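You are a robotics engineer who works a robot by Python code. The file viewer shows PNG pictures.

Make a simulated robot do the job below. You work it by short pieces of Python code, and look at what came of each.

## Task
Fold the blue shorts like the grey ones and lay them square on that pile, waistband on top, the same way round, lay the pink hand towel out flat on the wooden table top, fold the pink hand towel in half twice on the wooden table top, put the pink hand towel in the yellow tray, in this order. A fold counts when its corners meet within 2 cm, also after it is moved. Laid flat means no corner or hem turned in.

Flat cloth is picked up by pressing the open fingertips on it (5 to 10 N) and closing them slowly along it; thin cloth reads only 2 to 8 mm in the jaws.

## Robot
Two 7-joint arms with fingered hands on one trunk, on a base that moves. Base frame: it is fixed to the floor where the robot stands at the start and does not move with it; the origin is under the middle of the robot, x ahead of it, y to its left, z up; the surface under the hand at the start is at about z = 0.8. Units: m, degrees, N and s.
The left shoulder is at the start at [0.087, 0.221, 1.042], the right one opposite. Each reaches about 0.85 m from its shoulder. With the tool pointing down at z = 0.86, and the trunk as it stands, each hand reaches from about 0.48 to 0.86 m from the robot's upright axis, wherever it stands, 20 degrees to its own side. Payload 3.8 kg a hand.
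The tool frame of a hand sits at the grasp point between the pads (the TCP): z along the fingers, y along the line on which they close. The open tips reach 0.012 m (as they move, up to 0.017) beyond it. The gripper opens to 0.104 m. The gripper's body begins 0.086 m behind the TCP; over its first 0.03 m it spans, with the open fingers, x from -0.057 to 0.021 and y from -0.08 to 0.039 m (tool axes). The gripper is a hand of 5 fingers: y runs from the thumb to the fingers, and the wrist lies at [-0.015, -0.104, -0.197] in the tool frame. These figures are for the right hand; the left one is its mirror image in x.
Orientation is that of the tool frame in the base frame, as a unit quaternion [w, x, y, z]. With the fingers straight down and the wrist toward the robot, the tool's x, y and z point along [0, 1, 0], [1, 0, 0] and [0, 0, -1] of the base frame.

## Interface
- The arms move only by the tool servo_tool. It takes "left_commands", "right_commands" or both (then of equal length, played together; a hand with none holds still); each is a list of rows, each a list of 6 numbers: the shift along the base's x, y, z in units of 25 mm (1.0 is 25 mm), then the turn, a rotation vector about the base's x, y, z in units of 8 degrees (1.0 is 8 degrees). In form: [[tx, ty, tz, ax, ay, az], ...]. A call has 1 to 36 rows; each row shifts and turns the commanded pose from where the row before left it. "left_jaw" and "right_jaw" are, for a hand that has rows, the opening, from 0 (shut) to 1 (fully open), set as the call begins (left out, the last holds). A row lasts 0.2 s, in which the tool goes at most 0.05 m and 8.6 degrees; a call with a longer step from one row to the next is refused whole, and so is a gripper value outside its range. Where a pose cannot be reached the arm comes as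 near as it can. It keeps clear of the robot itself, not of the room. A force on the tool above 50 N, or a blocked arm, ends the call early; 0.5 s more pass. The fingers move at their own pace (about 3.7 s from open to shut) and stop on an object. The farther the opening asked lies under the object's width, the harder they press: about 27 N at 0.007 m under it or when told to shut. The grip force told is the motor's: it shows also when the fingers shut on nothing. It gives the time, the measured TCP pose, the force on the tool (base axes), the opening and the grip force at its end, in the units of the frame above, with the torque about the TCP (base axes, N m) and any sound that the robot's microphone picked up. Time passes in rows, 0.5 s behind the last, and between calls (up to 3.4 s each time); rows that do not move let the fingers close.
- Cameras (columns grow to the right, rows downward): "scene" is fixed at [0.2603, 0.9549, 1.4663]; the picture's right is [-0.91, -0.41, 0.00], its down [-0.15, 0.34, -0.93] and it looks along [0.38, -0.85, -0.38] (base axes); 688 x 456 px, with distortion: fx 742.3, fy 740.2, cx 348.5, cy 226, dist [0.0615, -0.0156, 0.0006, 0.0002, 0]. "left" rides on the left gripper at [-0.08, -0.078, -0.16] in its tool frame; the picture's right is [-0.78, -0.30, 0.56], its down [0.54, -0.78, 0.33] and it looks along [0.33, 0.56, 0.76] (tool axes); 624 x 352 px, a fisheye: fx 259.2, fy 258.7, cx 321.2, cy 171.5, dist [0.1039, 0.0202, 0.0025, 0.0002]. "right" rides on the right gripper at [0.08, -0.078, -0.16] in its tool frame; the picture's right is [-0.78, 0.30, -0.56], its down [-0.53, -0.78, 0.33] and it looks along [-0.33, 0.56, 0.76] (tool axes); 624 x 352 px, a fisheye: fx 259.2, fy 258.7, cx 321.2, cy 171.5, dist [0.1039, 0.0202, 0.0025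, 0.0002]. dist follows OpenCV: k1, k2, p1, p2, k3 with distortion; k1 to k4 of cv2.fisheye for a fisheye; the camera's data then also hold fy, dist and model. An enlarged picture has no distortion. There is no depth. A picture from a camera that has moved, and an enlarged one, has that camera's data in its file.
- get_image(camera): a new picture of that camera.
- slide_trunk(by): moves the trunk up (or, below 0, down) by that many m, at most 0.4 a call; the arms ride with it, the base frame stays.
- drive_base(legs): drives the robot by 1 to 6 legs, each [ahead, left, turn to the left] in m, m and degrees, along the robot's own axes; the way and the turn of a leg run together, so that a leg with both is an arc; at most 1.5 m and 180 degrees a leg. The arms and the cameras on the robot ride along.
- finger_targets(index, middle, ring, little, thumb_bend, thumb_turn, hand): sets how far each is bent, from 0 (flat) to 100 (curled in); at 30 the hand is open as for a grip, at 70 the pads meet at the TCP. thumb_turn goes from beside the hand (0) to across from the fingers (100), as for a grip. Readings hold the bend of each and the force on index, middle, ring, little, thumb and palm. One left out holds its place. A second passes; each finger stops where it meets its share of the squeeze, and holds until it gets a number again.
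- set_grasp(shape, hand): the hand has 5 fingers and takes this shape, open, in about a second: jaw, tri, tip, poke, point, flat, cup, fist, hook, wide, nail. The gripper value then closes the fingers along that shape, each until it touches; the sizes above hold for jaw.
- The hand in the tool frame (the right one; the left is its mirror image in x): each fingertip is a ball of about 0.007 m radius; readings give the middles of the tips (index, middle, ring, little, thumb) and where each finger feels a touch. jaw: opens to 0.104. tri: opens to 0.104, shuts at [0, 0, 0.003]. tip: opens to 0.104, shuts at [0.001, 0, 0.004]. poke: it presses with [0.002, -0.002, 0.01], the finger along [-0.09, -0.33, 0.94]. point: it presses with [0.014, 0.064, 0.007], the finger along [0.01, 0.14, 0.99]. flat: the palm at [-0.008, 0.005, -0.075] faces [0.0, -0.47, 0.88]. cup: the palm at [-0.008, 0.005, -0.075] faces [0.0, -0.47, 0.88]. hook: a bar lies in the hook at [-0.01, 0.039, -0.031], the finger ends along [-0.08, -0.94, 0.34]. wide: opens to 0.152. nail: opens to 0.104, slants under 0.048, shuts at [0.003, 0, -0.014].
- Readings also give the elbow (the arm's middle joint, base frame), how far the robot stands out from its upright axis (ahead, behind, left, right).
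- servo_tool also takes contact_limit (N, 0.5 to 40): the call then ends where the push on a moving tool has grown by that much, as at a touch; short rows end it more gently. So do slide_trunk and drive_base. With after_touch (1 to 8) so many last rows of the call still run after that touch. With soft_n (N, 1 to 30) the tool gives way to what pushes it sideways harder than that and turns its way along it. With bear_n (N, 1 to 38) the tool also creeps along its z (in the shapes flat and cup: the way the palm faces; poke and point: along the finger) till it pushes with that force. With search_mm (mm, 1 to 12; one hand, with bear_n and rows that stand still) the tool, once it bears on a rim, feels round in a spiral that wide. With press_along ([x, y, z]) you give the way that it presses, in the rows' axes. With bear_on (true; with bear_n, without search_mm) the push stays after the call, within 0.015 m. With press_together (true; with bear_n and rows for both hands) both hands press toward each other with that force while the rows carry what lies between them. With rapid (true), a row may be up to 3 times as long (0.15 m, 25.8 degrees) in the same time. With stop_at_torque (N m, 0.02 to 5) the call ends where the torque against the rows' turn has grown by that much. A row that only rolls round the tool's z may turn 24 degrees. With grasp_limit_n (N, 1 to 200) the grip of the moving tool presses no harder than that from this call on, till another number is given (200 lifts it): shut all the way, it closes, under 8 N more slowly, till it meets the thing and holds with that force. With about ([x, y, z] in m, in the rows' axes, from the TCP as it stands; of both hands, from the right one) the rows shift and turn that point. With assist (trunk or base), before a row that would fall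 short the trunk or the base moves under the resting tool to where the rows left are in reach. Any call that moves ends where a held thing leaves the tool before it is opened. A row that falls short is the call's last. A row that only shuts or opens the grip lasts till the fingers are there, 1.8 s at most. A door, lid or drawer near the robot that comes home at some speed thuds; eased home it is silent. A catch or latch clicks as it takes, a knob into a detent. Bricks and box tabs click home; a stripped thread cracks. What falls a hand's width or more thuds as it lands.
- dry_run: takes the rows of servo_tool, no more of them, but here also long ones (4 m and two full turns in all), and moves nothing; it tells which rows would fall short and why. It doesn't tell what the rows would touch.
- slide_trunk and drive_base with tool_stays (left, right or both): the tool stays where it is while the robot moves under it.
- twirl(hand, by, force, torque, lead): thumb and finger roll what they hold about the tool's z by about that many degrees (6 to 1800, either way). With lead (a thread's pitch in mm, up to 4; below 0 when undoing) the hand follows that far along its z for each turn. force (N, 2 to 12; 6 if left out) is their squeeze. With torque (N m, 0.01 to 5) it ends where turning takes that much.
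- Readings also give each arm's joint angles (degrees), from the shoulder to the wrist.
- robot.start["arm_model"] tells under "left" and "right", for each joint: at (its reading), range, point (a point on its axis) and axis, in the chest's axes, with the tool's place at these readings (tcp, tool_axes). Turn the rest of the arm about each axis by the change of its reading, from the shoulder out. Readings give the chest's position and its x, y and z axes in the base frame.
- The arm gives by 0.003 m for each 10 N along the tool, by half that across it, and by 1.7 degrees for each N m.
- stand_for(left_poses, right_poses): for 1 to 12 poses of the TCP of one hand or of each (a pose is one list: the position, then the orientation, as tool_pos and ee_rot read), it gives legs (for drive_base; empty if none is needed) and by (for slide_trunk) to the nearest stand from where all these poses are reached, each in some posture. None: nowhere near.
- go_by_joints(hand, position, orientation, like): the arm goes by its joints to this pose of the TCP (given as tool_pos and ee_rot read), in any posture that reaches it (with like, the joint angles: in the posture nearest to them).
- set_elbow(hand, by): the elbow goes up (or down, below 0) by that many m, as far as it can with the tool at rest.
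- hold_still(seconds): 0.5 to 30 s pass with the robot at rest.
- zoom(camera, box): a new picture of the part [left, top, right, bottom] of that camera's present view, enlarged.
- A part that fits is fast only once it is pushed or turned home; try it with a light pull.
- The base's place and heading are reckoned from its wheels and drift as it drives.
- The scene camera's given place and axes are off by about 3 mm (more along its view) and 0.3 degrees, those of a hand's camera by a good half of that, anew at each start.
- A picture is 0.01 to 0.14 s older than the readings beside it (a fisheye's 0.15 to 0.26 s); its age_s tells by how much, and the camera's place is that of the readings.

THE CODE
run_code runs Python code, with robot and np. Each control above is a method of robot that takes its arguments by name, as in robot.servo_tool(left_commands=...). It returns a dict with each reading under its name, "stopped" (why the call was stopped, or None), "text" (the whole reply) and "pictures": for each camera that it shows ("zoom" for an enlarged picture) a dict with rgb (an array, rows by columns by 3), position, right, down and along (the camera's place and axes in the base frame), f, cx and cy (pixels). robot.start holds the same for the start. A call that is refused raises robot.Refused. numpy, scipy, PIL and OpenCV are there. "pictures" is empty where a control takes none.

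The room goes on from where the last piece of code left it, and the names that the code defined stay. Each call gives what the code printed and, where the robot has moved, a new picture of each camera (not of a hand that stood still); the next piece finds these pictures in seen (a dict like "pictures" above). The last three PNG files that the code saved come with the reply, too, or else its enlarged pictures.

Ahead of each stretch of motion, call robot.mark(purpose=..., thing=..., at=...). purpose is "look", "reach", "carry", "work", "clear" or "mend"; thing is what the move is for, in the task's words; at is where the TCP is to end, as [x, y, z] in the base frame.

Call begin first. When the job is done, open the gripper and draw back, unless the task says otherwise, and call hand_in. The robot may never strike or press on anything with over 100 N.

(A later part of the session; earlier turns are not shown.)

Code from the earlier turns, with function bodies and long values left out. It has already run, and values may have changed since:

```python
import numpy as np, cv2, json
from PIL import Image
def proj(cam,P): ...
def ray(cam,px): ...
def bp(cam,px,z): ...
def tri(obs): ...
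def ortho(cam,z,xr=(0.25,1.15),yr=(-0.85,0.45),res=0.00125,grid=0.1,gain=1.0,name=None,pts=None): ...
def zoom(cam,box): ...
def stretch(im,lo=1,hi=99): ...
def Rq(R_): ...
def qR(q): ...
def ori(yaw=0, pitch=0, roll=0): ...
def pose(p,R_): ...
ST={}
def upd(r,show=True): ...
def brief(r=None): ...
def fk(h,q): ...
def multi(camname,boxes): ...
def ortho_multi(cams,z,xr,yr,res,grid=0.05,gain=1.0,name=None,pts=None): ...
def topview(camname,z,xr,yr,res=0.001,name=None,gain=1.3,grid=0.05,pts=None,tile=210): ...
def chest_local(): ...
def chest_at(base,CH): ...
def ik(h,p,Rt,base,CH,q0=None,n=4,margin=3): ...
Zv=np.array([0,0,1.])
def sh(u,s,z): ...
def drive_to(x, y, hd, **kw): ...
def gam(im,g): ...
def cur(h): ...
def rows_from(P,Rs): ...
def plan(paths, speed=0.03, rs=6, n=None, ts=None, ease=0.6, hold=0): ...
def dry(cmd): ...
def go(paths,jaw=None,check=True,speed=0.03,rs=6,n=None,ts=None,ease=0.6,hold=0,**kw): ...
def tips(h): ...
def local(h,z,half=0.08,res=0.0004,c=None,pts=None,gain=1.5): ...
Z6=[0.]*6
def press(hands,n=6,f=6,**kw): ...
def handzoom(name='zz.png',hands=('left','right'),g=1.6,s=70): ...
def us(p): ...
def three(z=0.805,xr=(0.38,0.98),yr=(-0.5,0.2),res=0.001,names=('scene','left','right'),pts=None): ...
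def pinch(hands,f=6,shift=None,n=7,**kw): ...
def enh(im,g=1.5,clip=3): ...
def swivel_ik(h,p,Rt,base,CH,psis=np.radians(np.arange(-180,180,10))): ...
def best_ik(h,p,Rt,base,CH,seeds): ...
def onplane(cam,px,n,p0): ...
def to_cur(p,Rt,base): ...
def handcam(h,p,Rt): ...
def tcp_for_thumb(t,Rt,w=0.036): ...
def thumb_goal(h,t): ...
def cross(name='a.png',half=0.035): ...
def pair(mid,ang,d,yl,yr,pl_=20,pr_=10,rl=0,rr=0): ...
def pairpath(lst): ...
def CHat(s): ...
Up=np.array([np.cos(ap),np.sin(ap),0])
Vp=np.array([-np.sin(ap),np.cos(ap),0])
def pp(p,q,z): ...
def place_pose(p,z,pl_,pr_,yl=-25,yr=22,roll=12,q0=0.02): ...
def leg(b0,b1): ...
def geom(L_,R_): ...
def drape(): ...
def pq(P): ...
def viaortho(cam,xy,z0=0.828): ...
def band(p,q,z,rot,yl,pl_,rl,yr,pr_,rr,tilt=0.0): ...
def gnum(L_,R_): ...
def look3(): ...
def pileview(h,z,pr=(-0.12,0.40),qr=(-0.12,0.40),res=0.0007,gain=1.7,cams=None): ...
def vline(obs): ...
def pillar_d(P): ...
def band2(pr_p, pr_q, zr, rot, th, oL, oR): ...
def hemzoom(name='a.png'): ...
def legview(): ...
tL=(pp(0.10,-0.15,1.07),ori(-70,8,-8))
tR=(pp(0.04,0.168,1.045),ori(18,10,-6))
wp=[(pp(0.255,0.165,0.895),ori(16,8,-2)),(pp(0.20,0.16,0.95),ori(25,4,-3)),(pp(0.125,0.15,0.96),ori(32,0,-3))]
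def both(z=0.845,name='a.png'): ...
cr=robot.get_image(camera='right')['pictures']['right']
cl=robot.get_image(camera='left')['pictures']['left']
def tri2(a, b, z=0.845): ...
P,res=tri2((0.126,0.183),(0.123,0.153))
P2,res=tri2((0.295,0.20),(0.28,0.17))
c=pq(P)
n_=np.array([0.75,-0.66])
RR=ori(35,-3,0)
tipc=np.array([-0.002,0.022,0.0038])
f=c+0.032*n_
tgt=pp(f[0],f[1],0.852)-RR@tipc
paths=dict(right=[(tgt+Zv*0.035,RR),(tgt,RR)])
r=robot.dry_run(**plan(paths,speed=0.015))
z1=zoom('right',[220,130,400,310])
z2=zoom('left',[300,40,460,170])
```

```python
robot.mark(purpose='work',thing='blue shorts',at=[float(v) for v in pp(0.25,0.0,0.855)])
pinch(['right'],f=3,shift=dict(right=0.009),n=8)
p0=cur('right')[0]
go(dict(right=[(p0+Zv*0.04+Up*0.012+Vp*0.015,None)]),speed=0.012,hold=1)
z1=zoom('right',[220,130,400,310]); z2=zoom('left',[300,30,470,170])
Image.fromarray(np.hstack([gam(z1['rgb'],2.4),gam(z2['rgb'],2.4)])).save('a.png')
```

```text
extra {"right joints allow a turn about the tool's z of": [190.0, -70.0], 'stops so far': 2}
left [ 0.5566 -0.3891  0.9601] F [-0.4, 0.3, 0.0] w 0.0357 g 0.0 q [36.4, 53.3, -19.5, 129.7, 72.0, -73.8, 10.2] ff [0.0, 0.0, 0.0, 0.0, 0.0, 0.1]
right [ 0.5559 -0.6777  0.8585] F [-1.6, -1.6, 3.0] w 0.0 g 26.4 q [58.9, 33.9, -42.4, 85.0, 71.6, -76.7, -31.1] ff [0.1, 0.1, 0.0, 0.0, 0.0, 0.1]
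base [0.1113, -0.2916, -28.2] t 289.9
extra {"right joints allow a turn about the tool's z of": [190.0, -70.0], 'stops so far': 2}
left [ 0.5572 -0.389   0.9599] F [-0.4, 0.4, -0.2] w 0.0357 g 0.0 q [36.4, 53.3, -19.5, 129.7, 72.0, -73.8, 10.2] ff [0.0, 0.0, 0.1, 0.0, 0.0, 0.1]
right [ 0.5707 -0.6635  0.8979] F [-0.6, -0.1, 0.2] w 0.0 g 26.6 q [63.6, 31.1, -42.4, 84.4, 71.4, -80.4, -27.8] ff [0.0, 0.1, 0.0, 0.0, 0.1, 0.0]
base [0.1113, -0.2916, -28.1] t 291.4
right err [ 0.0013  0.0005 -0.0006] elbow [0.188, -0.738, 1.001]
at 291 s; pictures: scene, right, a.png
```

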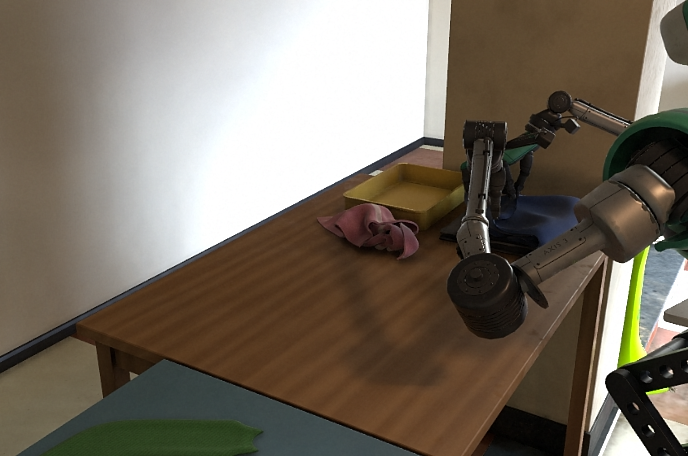

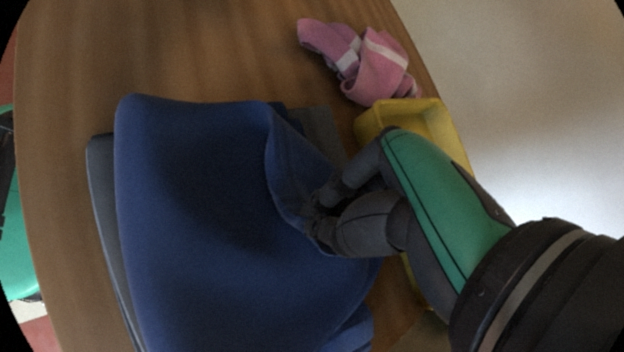

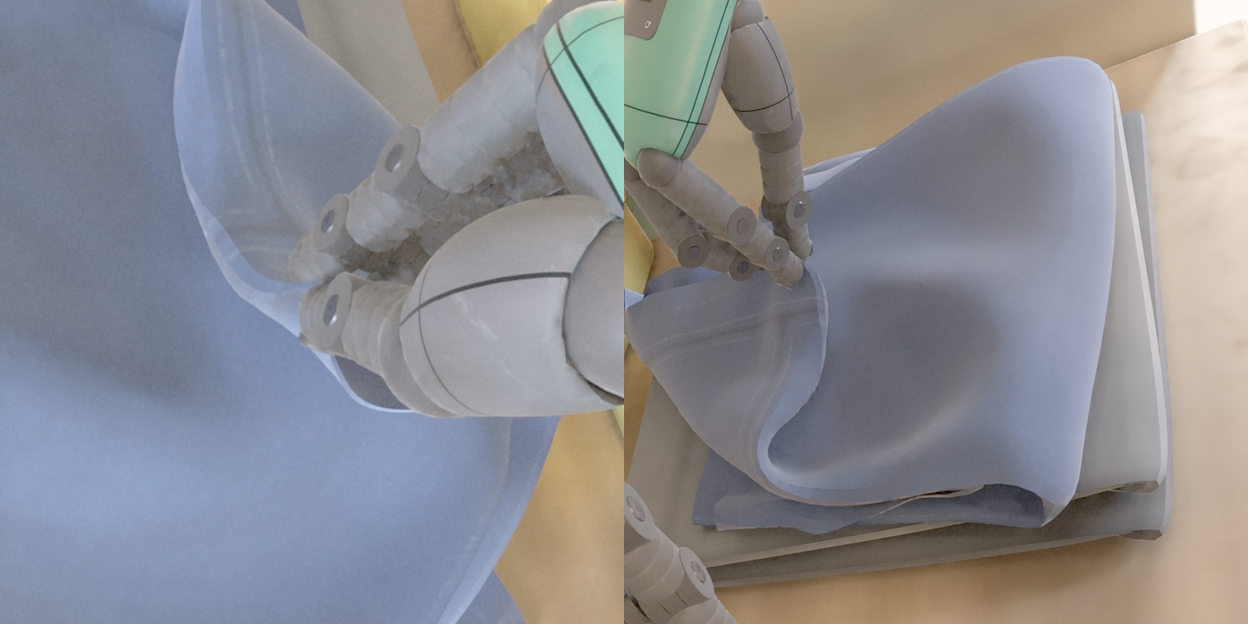

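```python
wp=[(pp(0.17,0.07,0.945),ori(30,0,0)),(pp(0.205,0.02,0.93),ori(25,3,0)),(pp(0.235,0.004,0.895),ori(22,5,0))]
r=robot.dry_run(**plan(dict(right=wp),speed=0.015)); print(r['text'][:200])
if 'every row is in reach' in r['text']:
    go(dict(right=wp),speed=0.015,hold=1)
    both()
    z2=zoom('left',[280,30,470,200]); Image.fromarray(gam(z2['rgb'],2.4)).resize((1000,1000)).save('b.png')
```

```text
every row is in reach
right fingertips at the last pose, as now bent (base frame): [[0.678, -0.549, 0.89], [0.683, -0.567, 0.891], [0.687, -0.582, 0.894], [0.693, -0.595, 0.907], [0.671, -0.559, 0.89]
extra {"right joints allow a turn about the tool's z of": [120.0, -50.0], 'stops so far': 2}
left [ 0.5572 -0.389   0.9599] F [-0.5, 0.4, 0.2] w 0.0357 g 0.0 q [36.4, 53.3, -19.5, 129.7, 72.0, -73.8, 10.2] ff [0.0, 0.0, 0.0, 0.0, 0.0, 0.0]
right [ 0.6768 -0.5563  0.8951] F [-0.3, -0.3, 0.2] w 0.0 g 27.5 q [67.0, 12.9, -48.4, 74.3, 54.4, -67.0, -7.9] ff [0.0, 0.0, 0.0, 0.0, 0.0, 0.0]
base [0.1113, -0.2916, -28.1] t 294.8
right err [ 0.0004 -0.0006  0.0001] elbow [0.2581, -0.673, 0.9971]
at 295 s; pictures: scene, right, a.png, b.png
```

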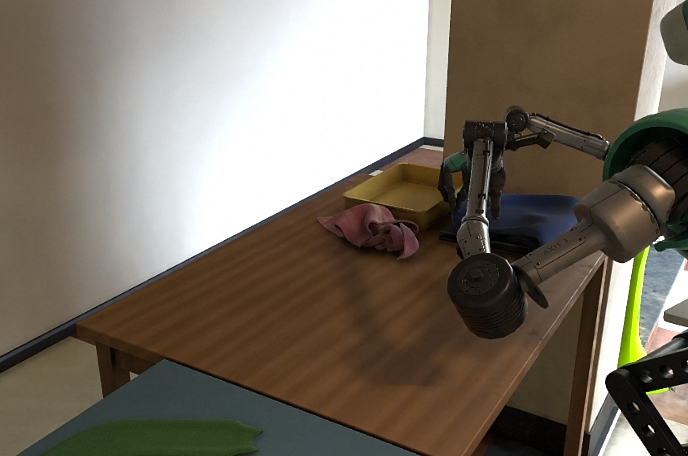

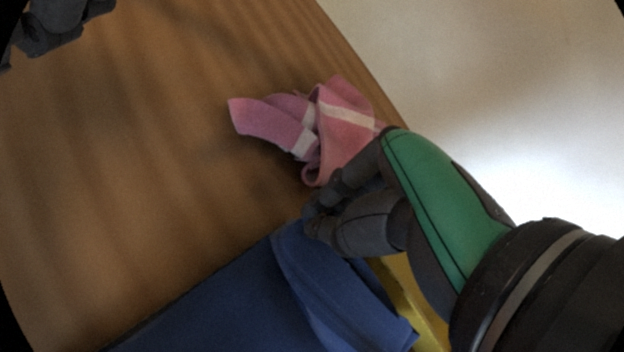

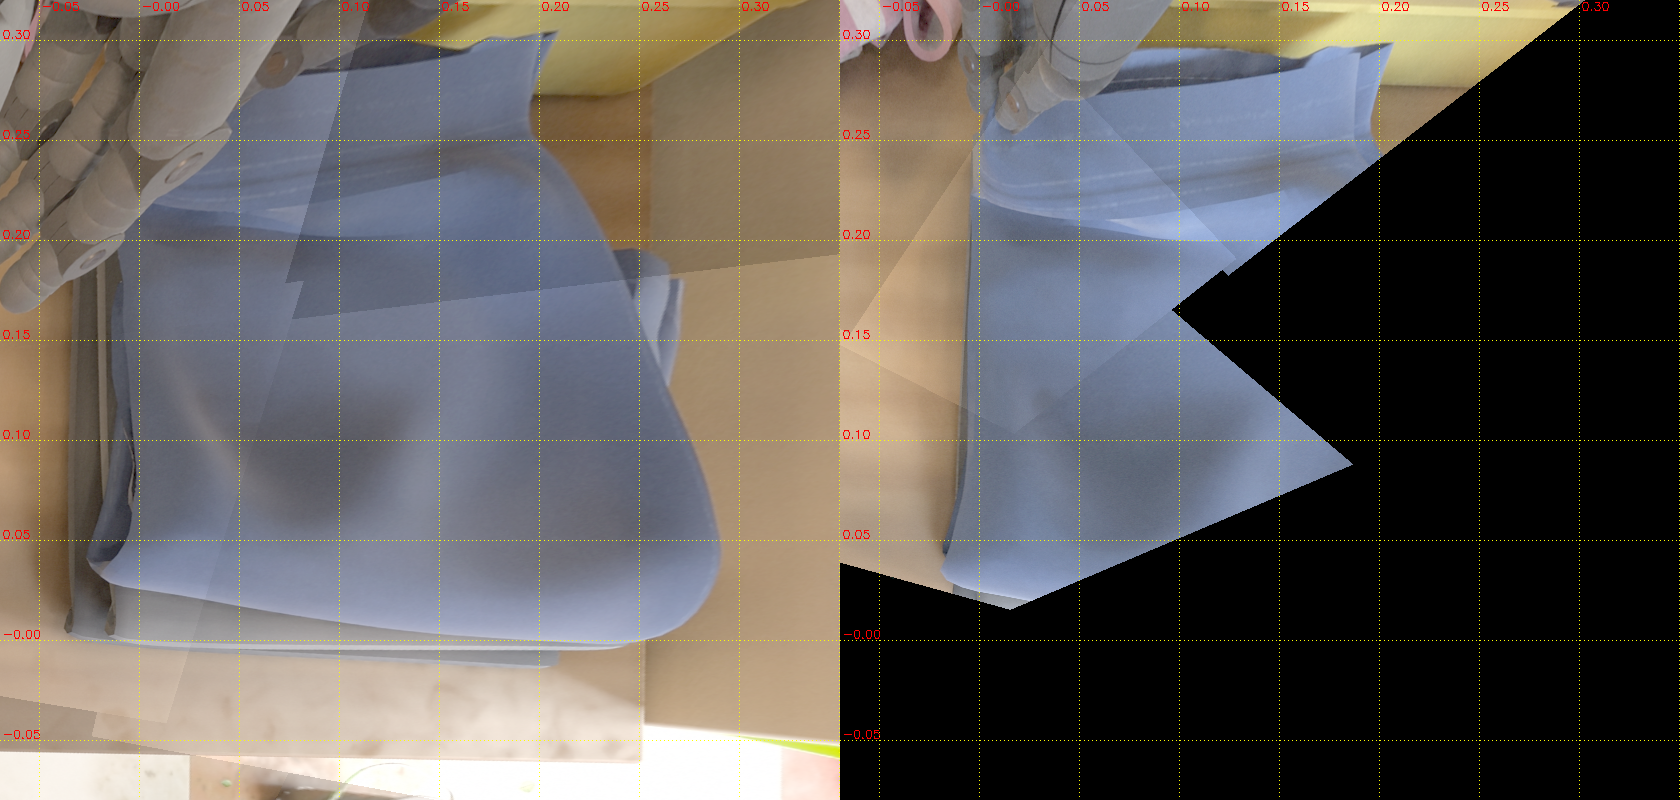

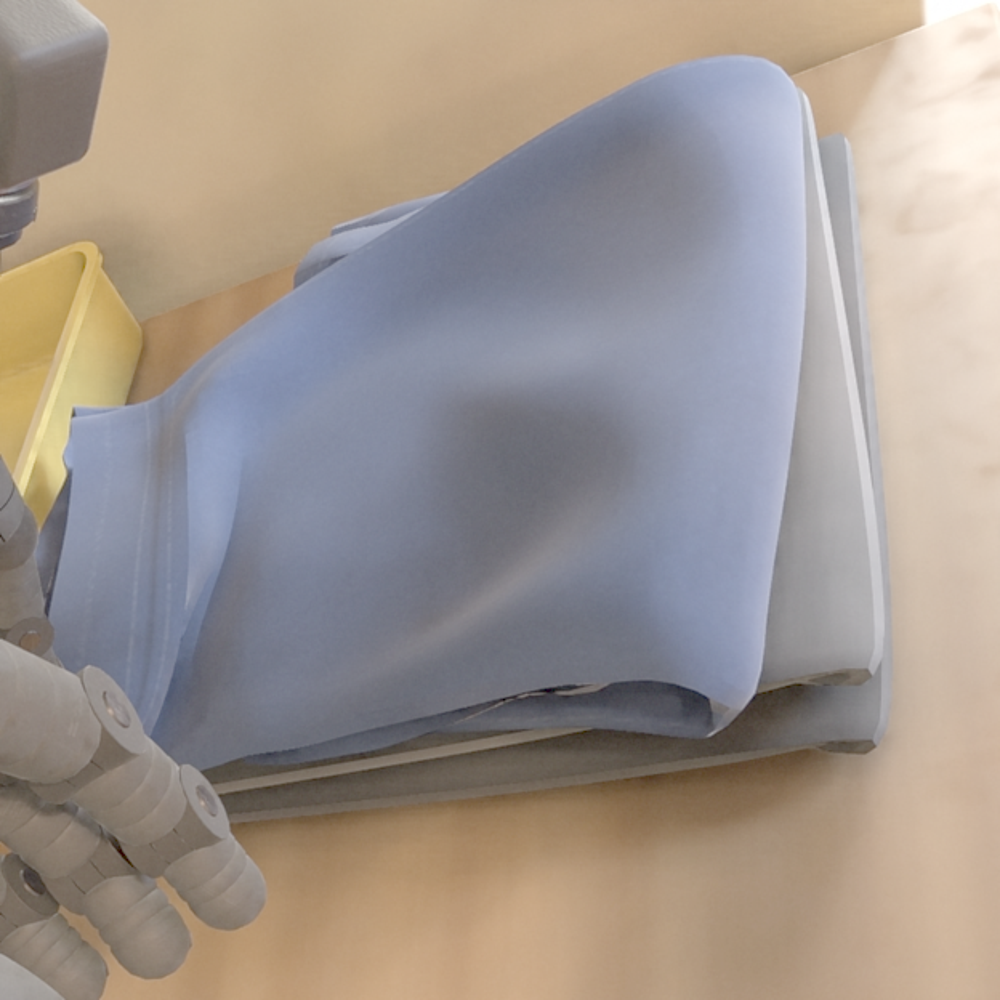

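```python
wp=[(pp(0.262,0.0,0.875),ori(10,0,0)),(pp(0.27,-0.001,0.858),ori(4,-6,0)),(pp(0.262,-0.002,0.847),ori(2,-8,0)),(pp(0.248,-0.002,0.846),ori(2,-8,0))]
r=robot.dry_run(**plan(dict(right=wp),speed=0.008)); print(r['text'][:200])
if 'every row is in reach' in r['text']:
    go(dict(right=wp),speed=0.008,hold=1,contact_limit=6)
    both()
    z2=zoom('left',[280,30,470,200]); Image.fromarray(gam(z2['rgb'],2.4)).resize((1000,1000)).save('b.png')
```

```text
every row is in reach
right fingertips at the last pose, as now bent (base frame): [[0.692, -0.544, 0.84], [0.691, -0.563, 0.841], [0.69, -0.578, 0.845], [0.694, -0.593, 0.857], [0.683, -0.552, 0.843]
extra {"right joints allow a turn about the tool's z of": [70.0, -40.0], 'stops so far': 2}
left [ 0.557  -0.3888  0.9598] F [-0.5, 0.2, 0.1] w 0.0357 g 0.1 q [36.4, 53.3, -19.5, 129.7, 72.0, -73.8, 10.2] ff [0.0, 0.1, 0.1, 0.0, 0.1, 0.1]
right [ 0.6903 -0.5497  0.8485] F [2.6, -0.7, 4.6] w 0.0 g 26.6 q [71.2, 2.3, -53.5, 58.9, 41.1, -72.9, 13.3] ff [0.0, 0.1, 0.0, 0.0, 0.0, 0.1]
base [0.1113, -0.2916, -28.1] t 298.7
right err [0.0004 0.0014 0.0025] elbow [0.294, -0.629, 1.013]
at 301 s; pictures: scene, right, a.png, b.png
```

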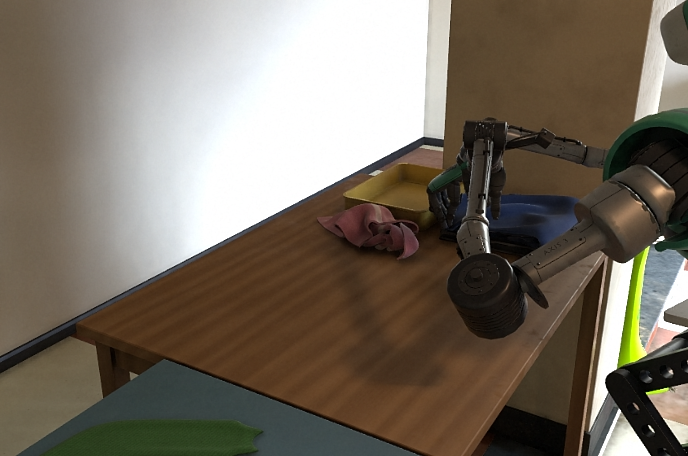

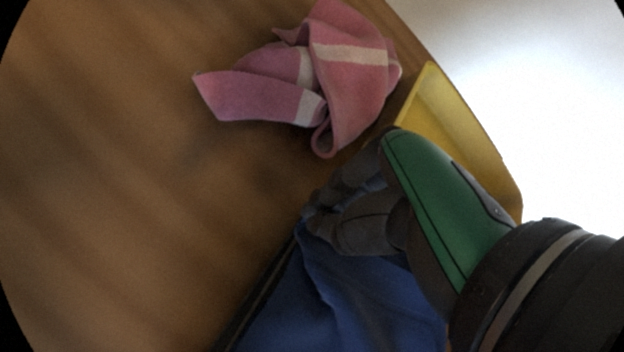

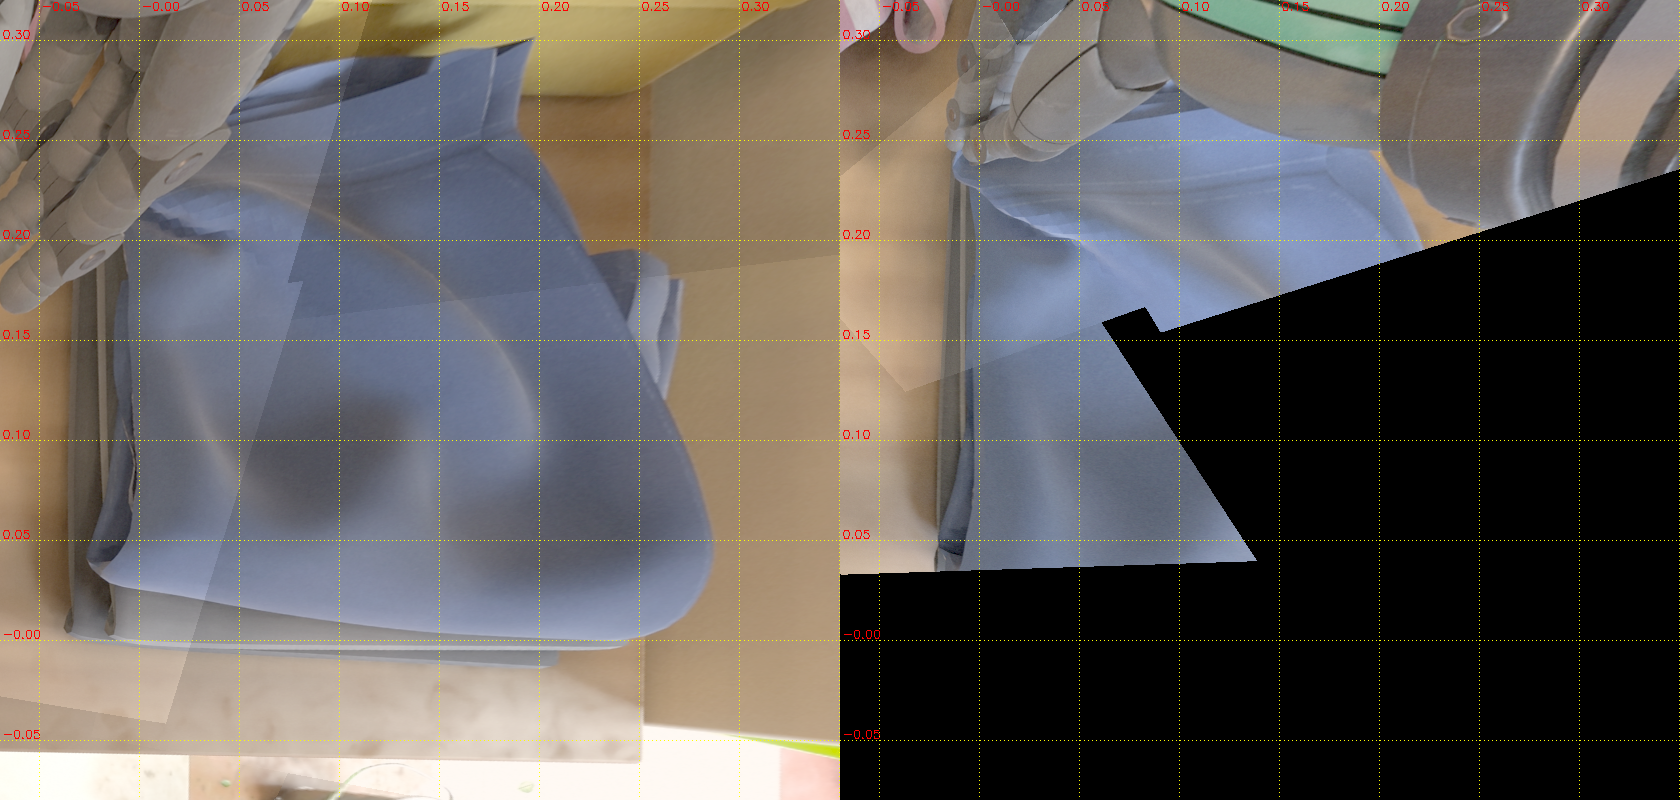

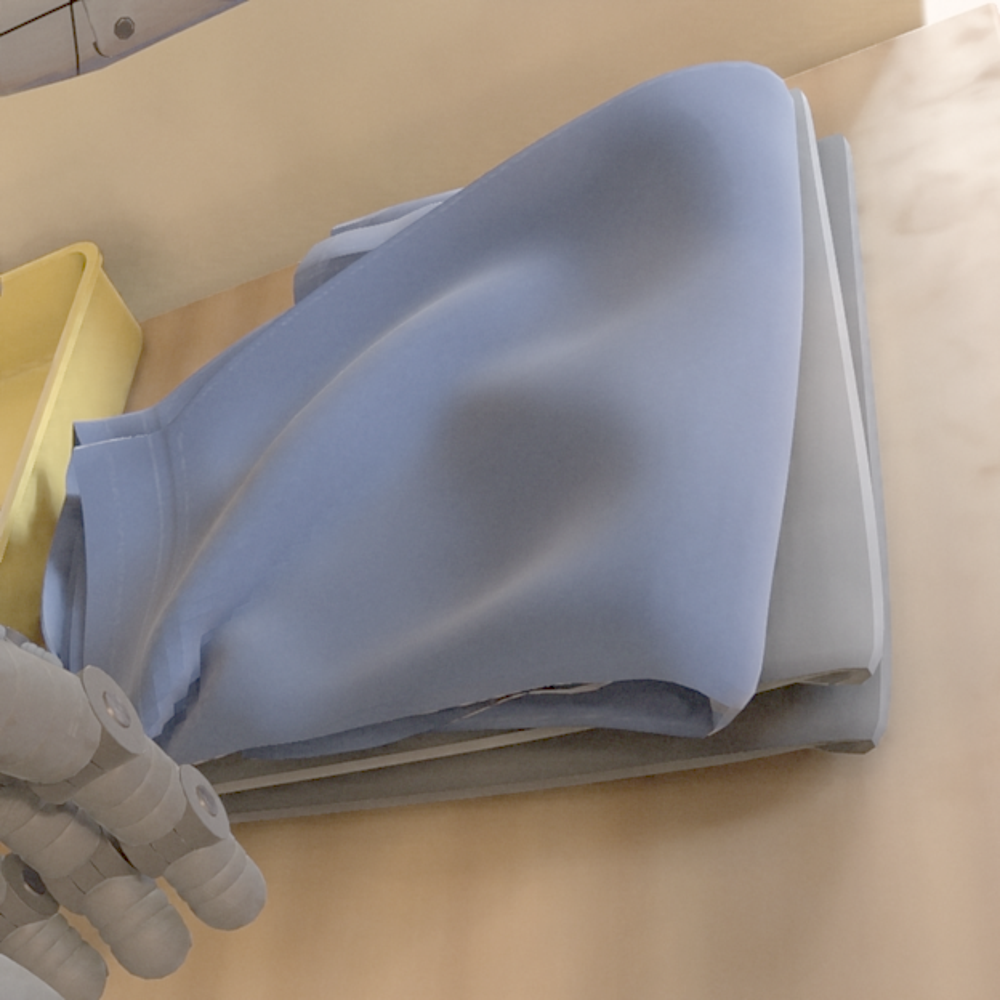

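```python
kR=(pp(0.21,0.022,0.935),ori(25,0,22))
for oL in [(-10,0,-50),(-15,5,-45),(-20,10,-55),(-10,-10,-55)]:
    kL=(pp(0.208,0.005,0.893),ori(*oL))
    r=robot.dry_run(**plan(dict(right=[kR,kR,kR],left=[cur('left'),(kL[0]+Vp*0.05+Zv*0.02,kL[1]),kL]),speed=0.02)); print(oL,geom(kL,kR)); print('   ',r['text'][:330])
```

```text
(-10, 0, -50) wristR [ 0.593 -0.695  1.112] pillar 0.185 camdist 0.134 camR-wristL 0.238 camL-wristR 0.231
    every row is in reach
left fingertips at the last pose, as now bent (base frame): [[0.673, -0.566, 0.895], [0.675, -0.554, 0.882], [0.678, -0.542, 0.872], [0.684, -0.523, 0.867], [0.624, -0.552, 0.891]]
right fingertips at the last pose, as now bent (base frame): [[0.648, -0.563, 0.93], [0.656, -0.58, 0.924], [0.658, -0.596, 0.9
(-15, 5, -45) wristR [ 0.593 -0.695  1.112] pillar 0.185 camdist 0.130 camR-wristL 0.235 camL-wristR 0.227
    every row is in reach
left fingertips at the last pose, as now bent (base frame): [[0.672, -0.568, 0.896], [0.676, -0.556, 0.885], [0.681, -0.543, 0.876], [0.689, -0.525, 0.873], [0.624, -0.55, 0.888]]
right fingertips at the last pose, as now bent (base frame): [[0.649, -0.562, 0.93], [0.656, -0.58, 0.924], [0.659, -0.596, 0.92
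(-20, 10, -55) wristR [ 0.593 -0.695  1.112] pillar 0.185 camdist 0.172 camR-wristL 0.277 camL-wristR 0.268
    every row is in reach
left fingertips at the last pose, as now bent (base frame): [[0.67, -0.569, 0.9], [0.676, -0.56, 0.886], [0.683, -0.55, 0.875], [0.692, -0.533, 0.87], [0.625, -0.548, 0.886]]
right fingertips at the last pose, as now bent (base frame): [[0.649, -0.562, 0.93], [0.656, -0.58, 0.924], [0.659, -0.596, 0.922], [
(-10, -10, -55) wristR [ 0.593 -0.695  1.112] pillar 0.185 camdist 0.146 camR-wristL 0.243 camL-wristR 0.240
    every row is in reach
left fingertips at the last pose, as now bent (base frame): [[0.673, -0.565, 0.891], [0.673, -0.555, 0.878], [0.674, -0.543, 0.867], [0.678, -0.524, 0.86], [0.624, -0.552, 0.896]]
right fingertips at the last pose, as now bent (base frame): [[0.649, -0.563, 0.93], [0.656, -0.58, 0.924], [0.659, -0.596, 0.92
at 304 s; pictures: scene
```

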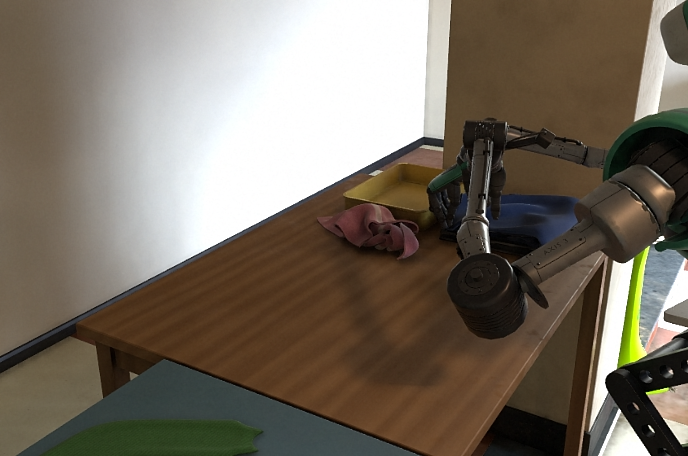

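```python
RLh=ori(-12,3,-44)
pre=(pp(0.205,-0.06,0.915),RLh)
paths=dict(right=[(pp(0.24,0.006,0.885),ori(12,-3,8)),kR],left=[(pp(0.15,-0.12,0.955),ori(-42,6,-26)),pre])
r=robot.dry_run(**plan(paths,speed=0.018)); print(r['text'][:100])
robot.mark(purpose='mend',thing='blue shorts',at=[float(v) for v in pre[0]])
go(paths,speed=0.018,hold=1)
z1=zoom('right',[200,110,420,330]); z2=zoom('left',[250,60,470,280])
Image.fromarray(np.hstack([gam(z1['rgb'],2.4),gam(z2['rgb'],2.4)])).save('a.png')
z3=zoom('scene',[420,150,540,250]); Image.fromarray(gam(z3['rgb'],2.0)).save('b.png')
```

```text
every row is in reach
left fingertips at the last pose, as now bent (base frame): [[0.676, -0.502, 0
extra {"left joints allow a turn about the tool's z of": [40.0, -120.0], "right joints allow a turn about the tool's z of": [110.0, -30.0], 'stops so far': 2}
left [ 0.6529 -0.4892  0.9148] F [-0.4, 0.2, 0.5] w 0.0357 g 0.1 q [30.4, 30.1, -23.3, 115.3, 30.2, -62.8, 67.1] ff [0.0, 0.0, 0.0, 0.0, 0.1, 0.0]
right [ 0.6486 -0.5721  0.9332] F [0.3, -0.7, 0.1] w 0.0 g 27.2 q [72.1, 10.0, -38.0, 58.9, 72.9, -82.1, -15.2] ff [0.1, 0.0, 0.1, 0.0, 0.0, 0.1]
base [0.1113, -0.2916, -28.1] t 310.5
right err [-0.0011 -0.001  -0.0018] elbow [0.275, -0.6701, 1.024]
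left err [-0.0001 -0.0002 -0.0002] elbow [0.4309, -0.0599, 0.904]
at 311 s; pictures: scene, right, left, a.png, b.png
```

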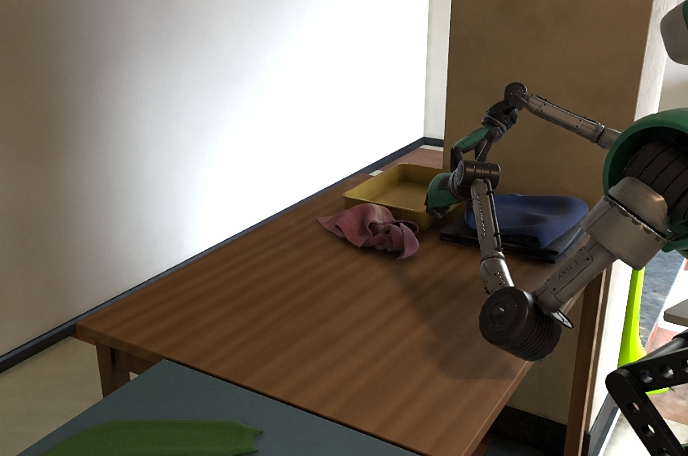

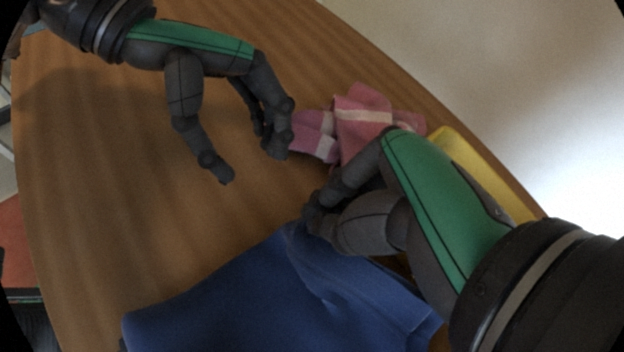

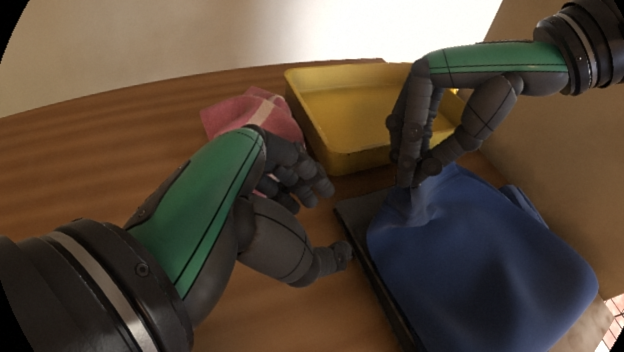

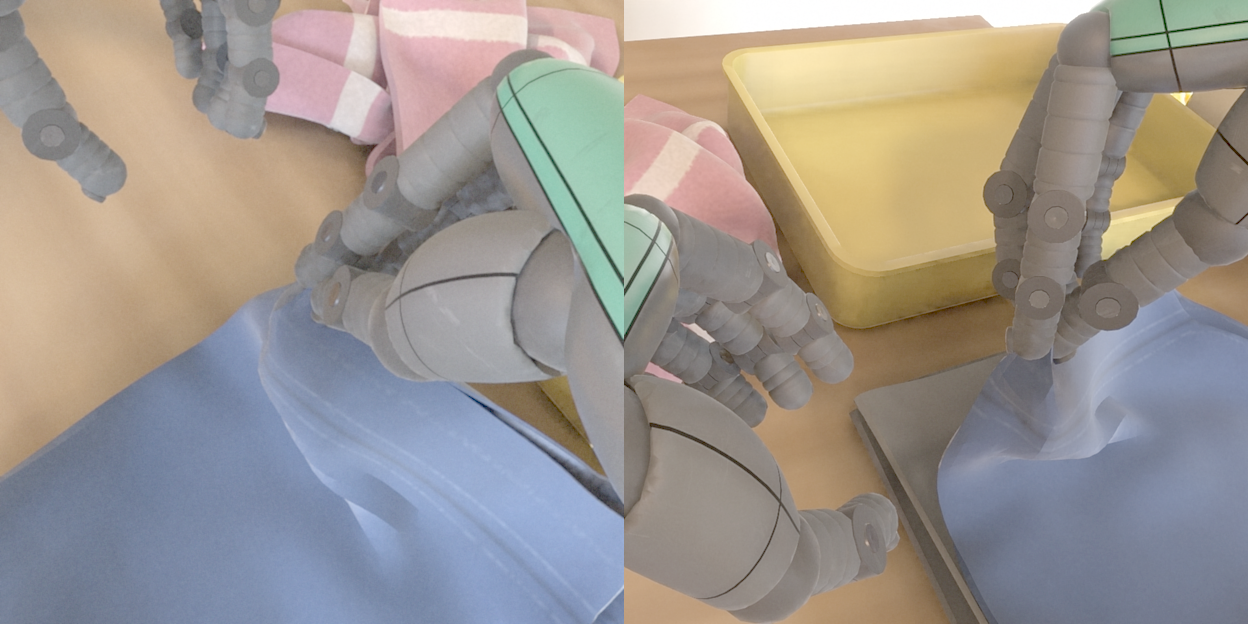

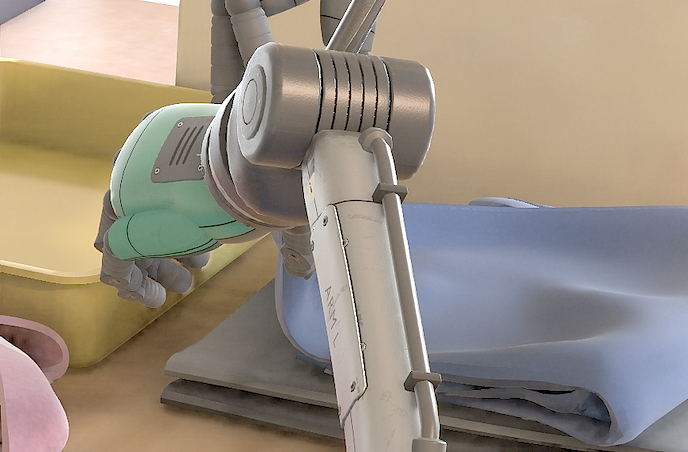

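```python
for a_,b_ in [((316,470),(250,302)),((351,400),(272,292)),((351,400),(272,320)),((380,358),(298,283)),((425,450),(262,375))]:
    P,res=tri([(z2,a_),(z1,b_)]); print(pq(P),round(P[2],4),np.round(res,4))
r=upd(robot.set_elbow(hand='left',by=0.06)); print(ST['left_elbow'])
```

```text
[ 0.207 -0.004] 0.8568 [0.002 0.002]
[0.21  0.004] 0.8915 [0.0022 0.0022]
[0.21 0.01] 0.883 [0.0058 0.0058]
[0.212 0.011] 0.9108 [0.0022 0.0022]
[0.188 0.025] 0.8832 [0.0004 0.0004]
extra {'stops so far': 2}
left [ 0.6532 -0.4892  0.9152] F [-0.8, -0.3, 0.5] w 0.0357 g 0.0 q [42.1, 45.2, -39.8, 115.5, 33.7, -54.4, 83.0] ff [0.0, 0.1, 0.0, 0.0, 0.0, 0.1]
right [ 0.6488 -0.5718  0.9323] F [0.1, -0.6, 0.0] w 0.0 g 26.8 q [72.1, 10.0, -38.0, 59.0, 72.8, -82.1, -15.1] ff [0.1, 0.1, 0.0, 0.0, 0.0, 0.0]
base [0.1113, -0.2916, -28.1] t 311.7
[0.4748, -0.0182, 0.9621]
at 312 s; pictures: scene
```

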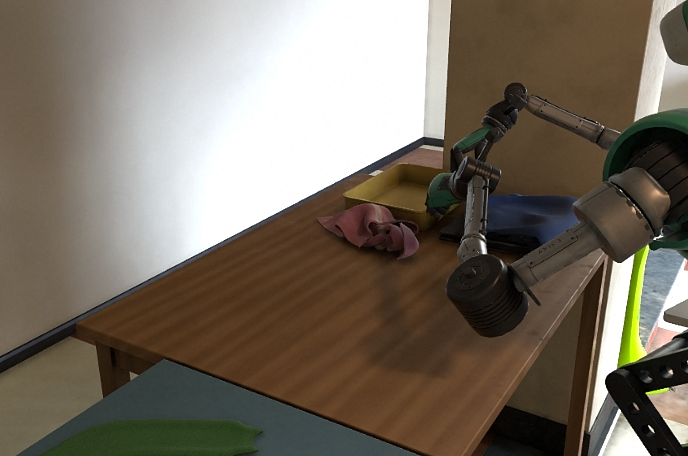

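```python
g=(pp(0.204,0.013,0.892),RLh)
paths=dict(left=[(g[0]+Vp*0.03+Zv*0.004,RLh),g])
r=robot.dry_run(**plan(paths,speed=0.012)); print(r['text'][:100])
go(paths,speed=0.012,contact_limit=4)
z1=zoom('right',[200,110,420,330]); z2=zoom('left',[250,110,430,290])
Image.fromarray(np.hstack([gam(z1['rgb'],2.4),gam(z2['rgb'],2.4)])).save('a.png')
```

```text
every row is in reach
left fingertips at the last pose, as now bent (base frame): [[0.667, -0.574, 0
extra {"left joints allow a turn about the tool's z of": [40.0, -130.0], 'stops so far': 2}
left [ 0.6444 -0.5614  0.8916] F [-0.5, 0.4, 0.3] w 0.0357 g 0.1 q [45.8, 31.2, -45.2, 105.5, 24.4, -55.8, 83.7] ff [0.0, 0.0, 0.0, 0.1, 0.0, 0.1]
right [ 0.6489 -0.5721  0.9327] F [0.2, -0.6, 0.0] w 0.0 g 27.2 q [72.2, 10.0, -38.0, 59.0, 72.8, -82.1, -15.1] ff [0.0, 0.1, 0.0, 0.0, 0.0, 0.1]
base [0.1113, -0.2916, -28.1] t 315.3
left err [-0.0002  0.0001 -0.0004] elbow [0.4758, -0.0879, 0.9369]
at 315 s; pictures: scene, left, a.png
```

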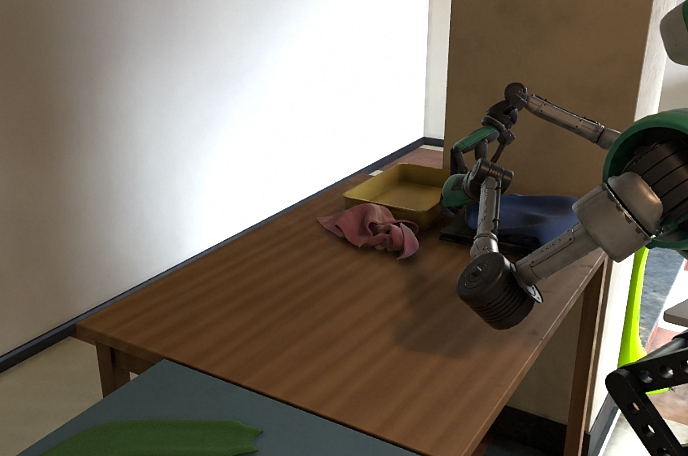

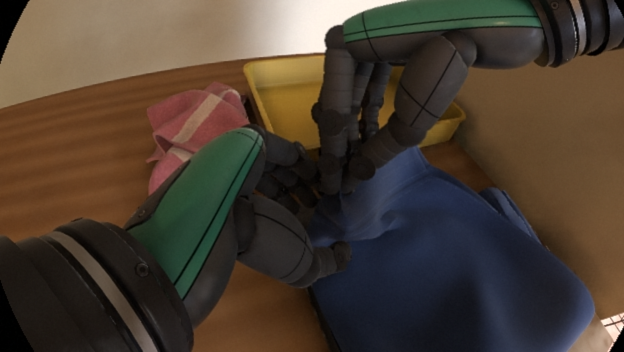

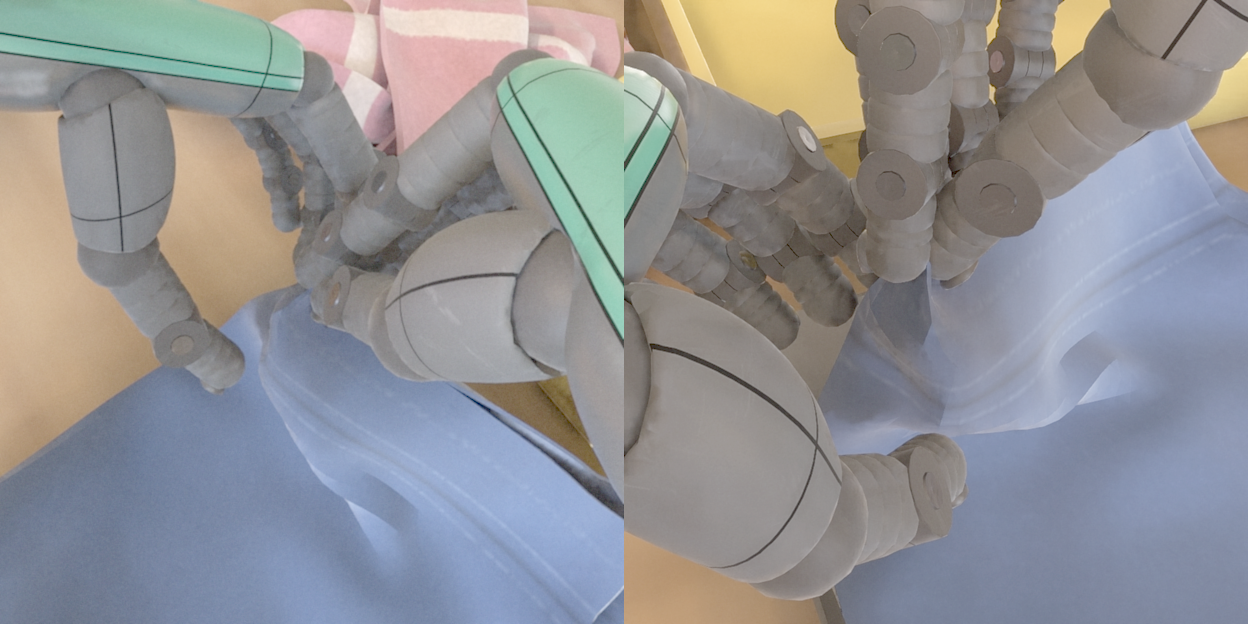

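```python
d=-Vp*0.0013/0.025
r=upd(robot.servo_tool(left_commands=[list(map(float,d))+[0,0,0]]*3+[Z6]*5,left_jaw=0.0))
z2=zoom('left',[250,110,430,290])
if ST['left_grasp_force']>20:
    upd(robot.servo_tool(right_commands=[Z6]*3,right_jaw=0.15),False)
    p0=cur('right')[0]
    wp=[(p0+Zv*0.03-Vp*0.02,None),(pp(0.19,0.14,0.975),ori(20,3,5)),(pp(0.18,0.225,0.94),ori(12,3,-12))]
    r=robot.dry_run(**plan(dict(right=wp),speed=0.022)); print(r['text'][:100])
    robot.mark(purpose='mend',thing='blue shorts',at=[float(v) for v in wp[-1][0]])
    go(dict(right=wp),speed=0.022,jaw=dict(right=0.3),hold=1)
    both(0.838)
z3=zoom('left',[250,110,430,290])
Image.fromarray(np.hstack([gam(z2['rgb'],2.4),gam(z3['rgb'],2.4)])).save('b.png')
```

```text
extra {'left_mean force': [1.14, 0.23, 0.61], 'left_touch': [[-0.012, 0.0097, -0.0243], None, None, None, None], 'right_mean force': [-0.89, -0.81, 0.33], 'right_touch': [[0.0033, 0.0065, 0.0107], None, None, None, None], "left joints allow a turn about the tool's z of": [40.0, -130.0], 'stops so far': 2}
left [ 0.6446 -0.5649  0.8917] F [2.8, 0.7, 0.7] w 0.0 g 24.4 q [46.1, 30.6, -45.3, 104.9, 24.2, -56.0, 83.8] ff [0.1, 0.0, 0.0, 0.0, 0.0, 0.1]
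right [ 0.6484 -0.5723  0.9327] F [-2.5, -1.3, 0.7] w 0.0 g 26.8 q [72.1, 10.1, -38.0, 59.1, 72.9, -82.2, -15.1] ff [0.0, 0.0, 0.0, 0.1, 0.1, 0.0]
base [0.1113, -0.2916, -28.1] t 317.4
every row is in reach
right fingertips at the last pose, as now bent (base frame): [[0.612, -0.76, 0
extra {"right joints allow a turn about the tool's z of": [150.0, -70.0], 'stops so far': 2}
left [ 0.6441 -0.5653  0.892 ] F [0.0, 0.0, 0.6] w 0.0 g 11.5 q [46.0, 30.6, -45.4, 105.0, 24.1, -55.4, 83.5] ff [0.0, 0.1, 0.1, 0.0, 0.0, 0.0]
right [ 0.6001 -0.7681  0.9389] F [0.0, 0.2, 0.1] w 0.0333 g 0.1 q [64.8, 35.0, -38.7, 85.1, 53.9, -72.1, -14.1] ff [0.0, 0.0, 0.1, 0.0, 0.1, 0.1]
base [0.1113, -0.2916, -28.1] t 322.5
right err [ 0.0008  0.0019 -0.0011] elbow [0.1738, -0.752, 1.0121]
at 322 s; pictures: scene, right, left, a.png, b.png
```

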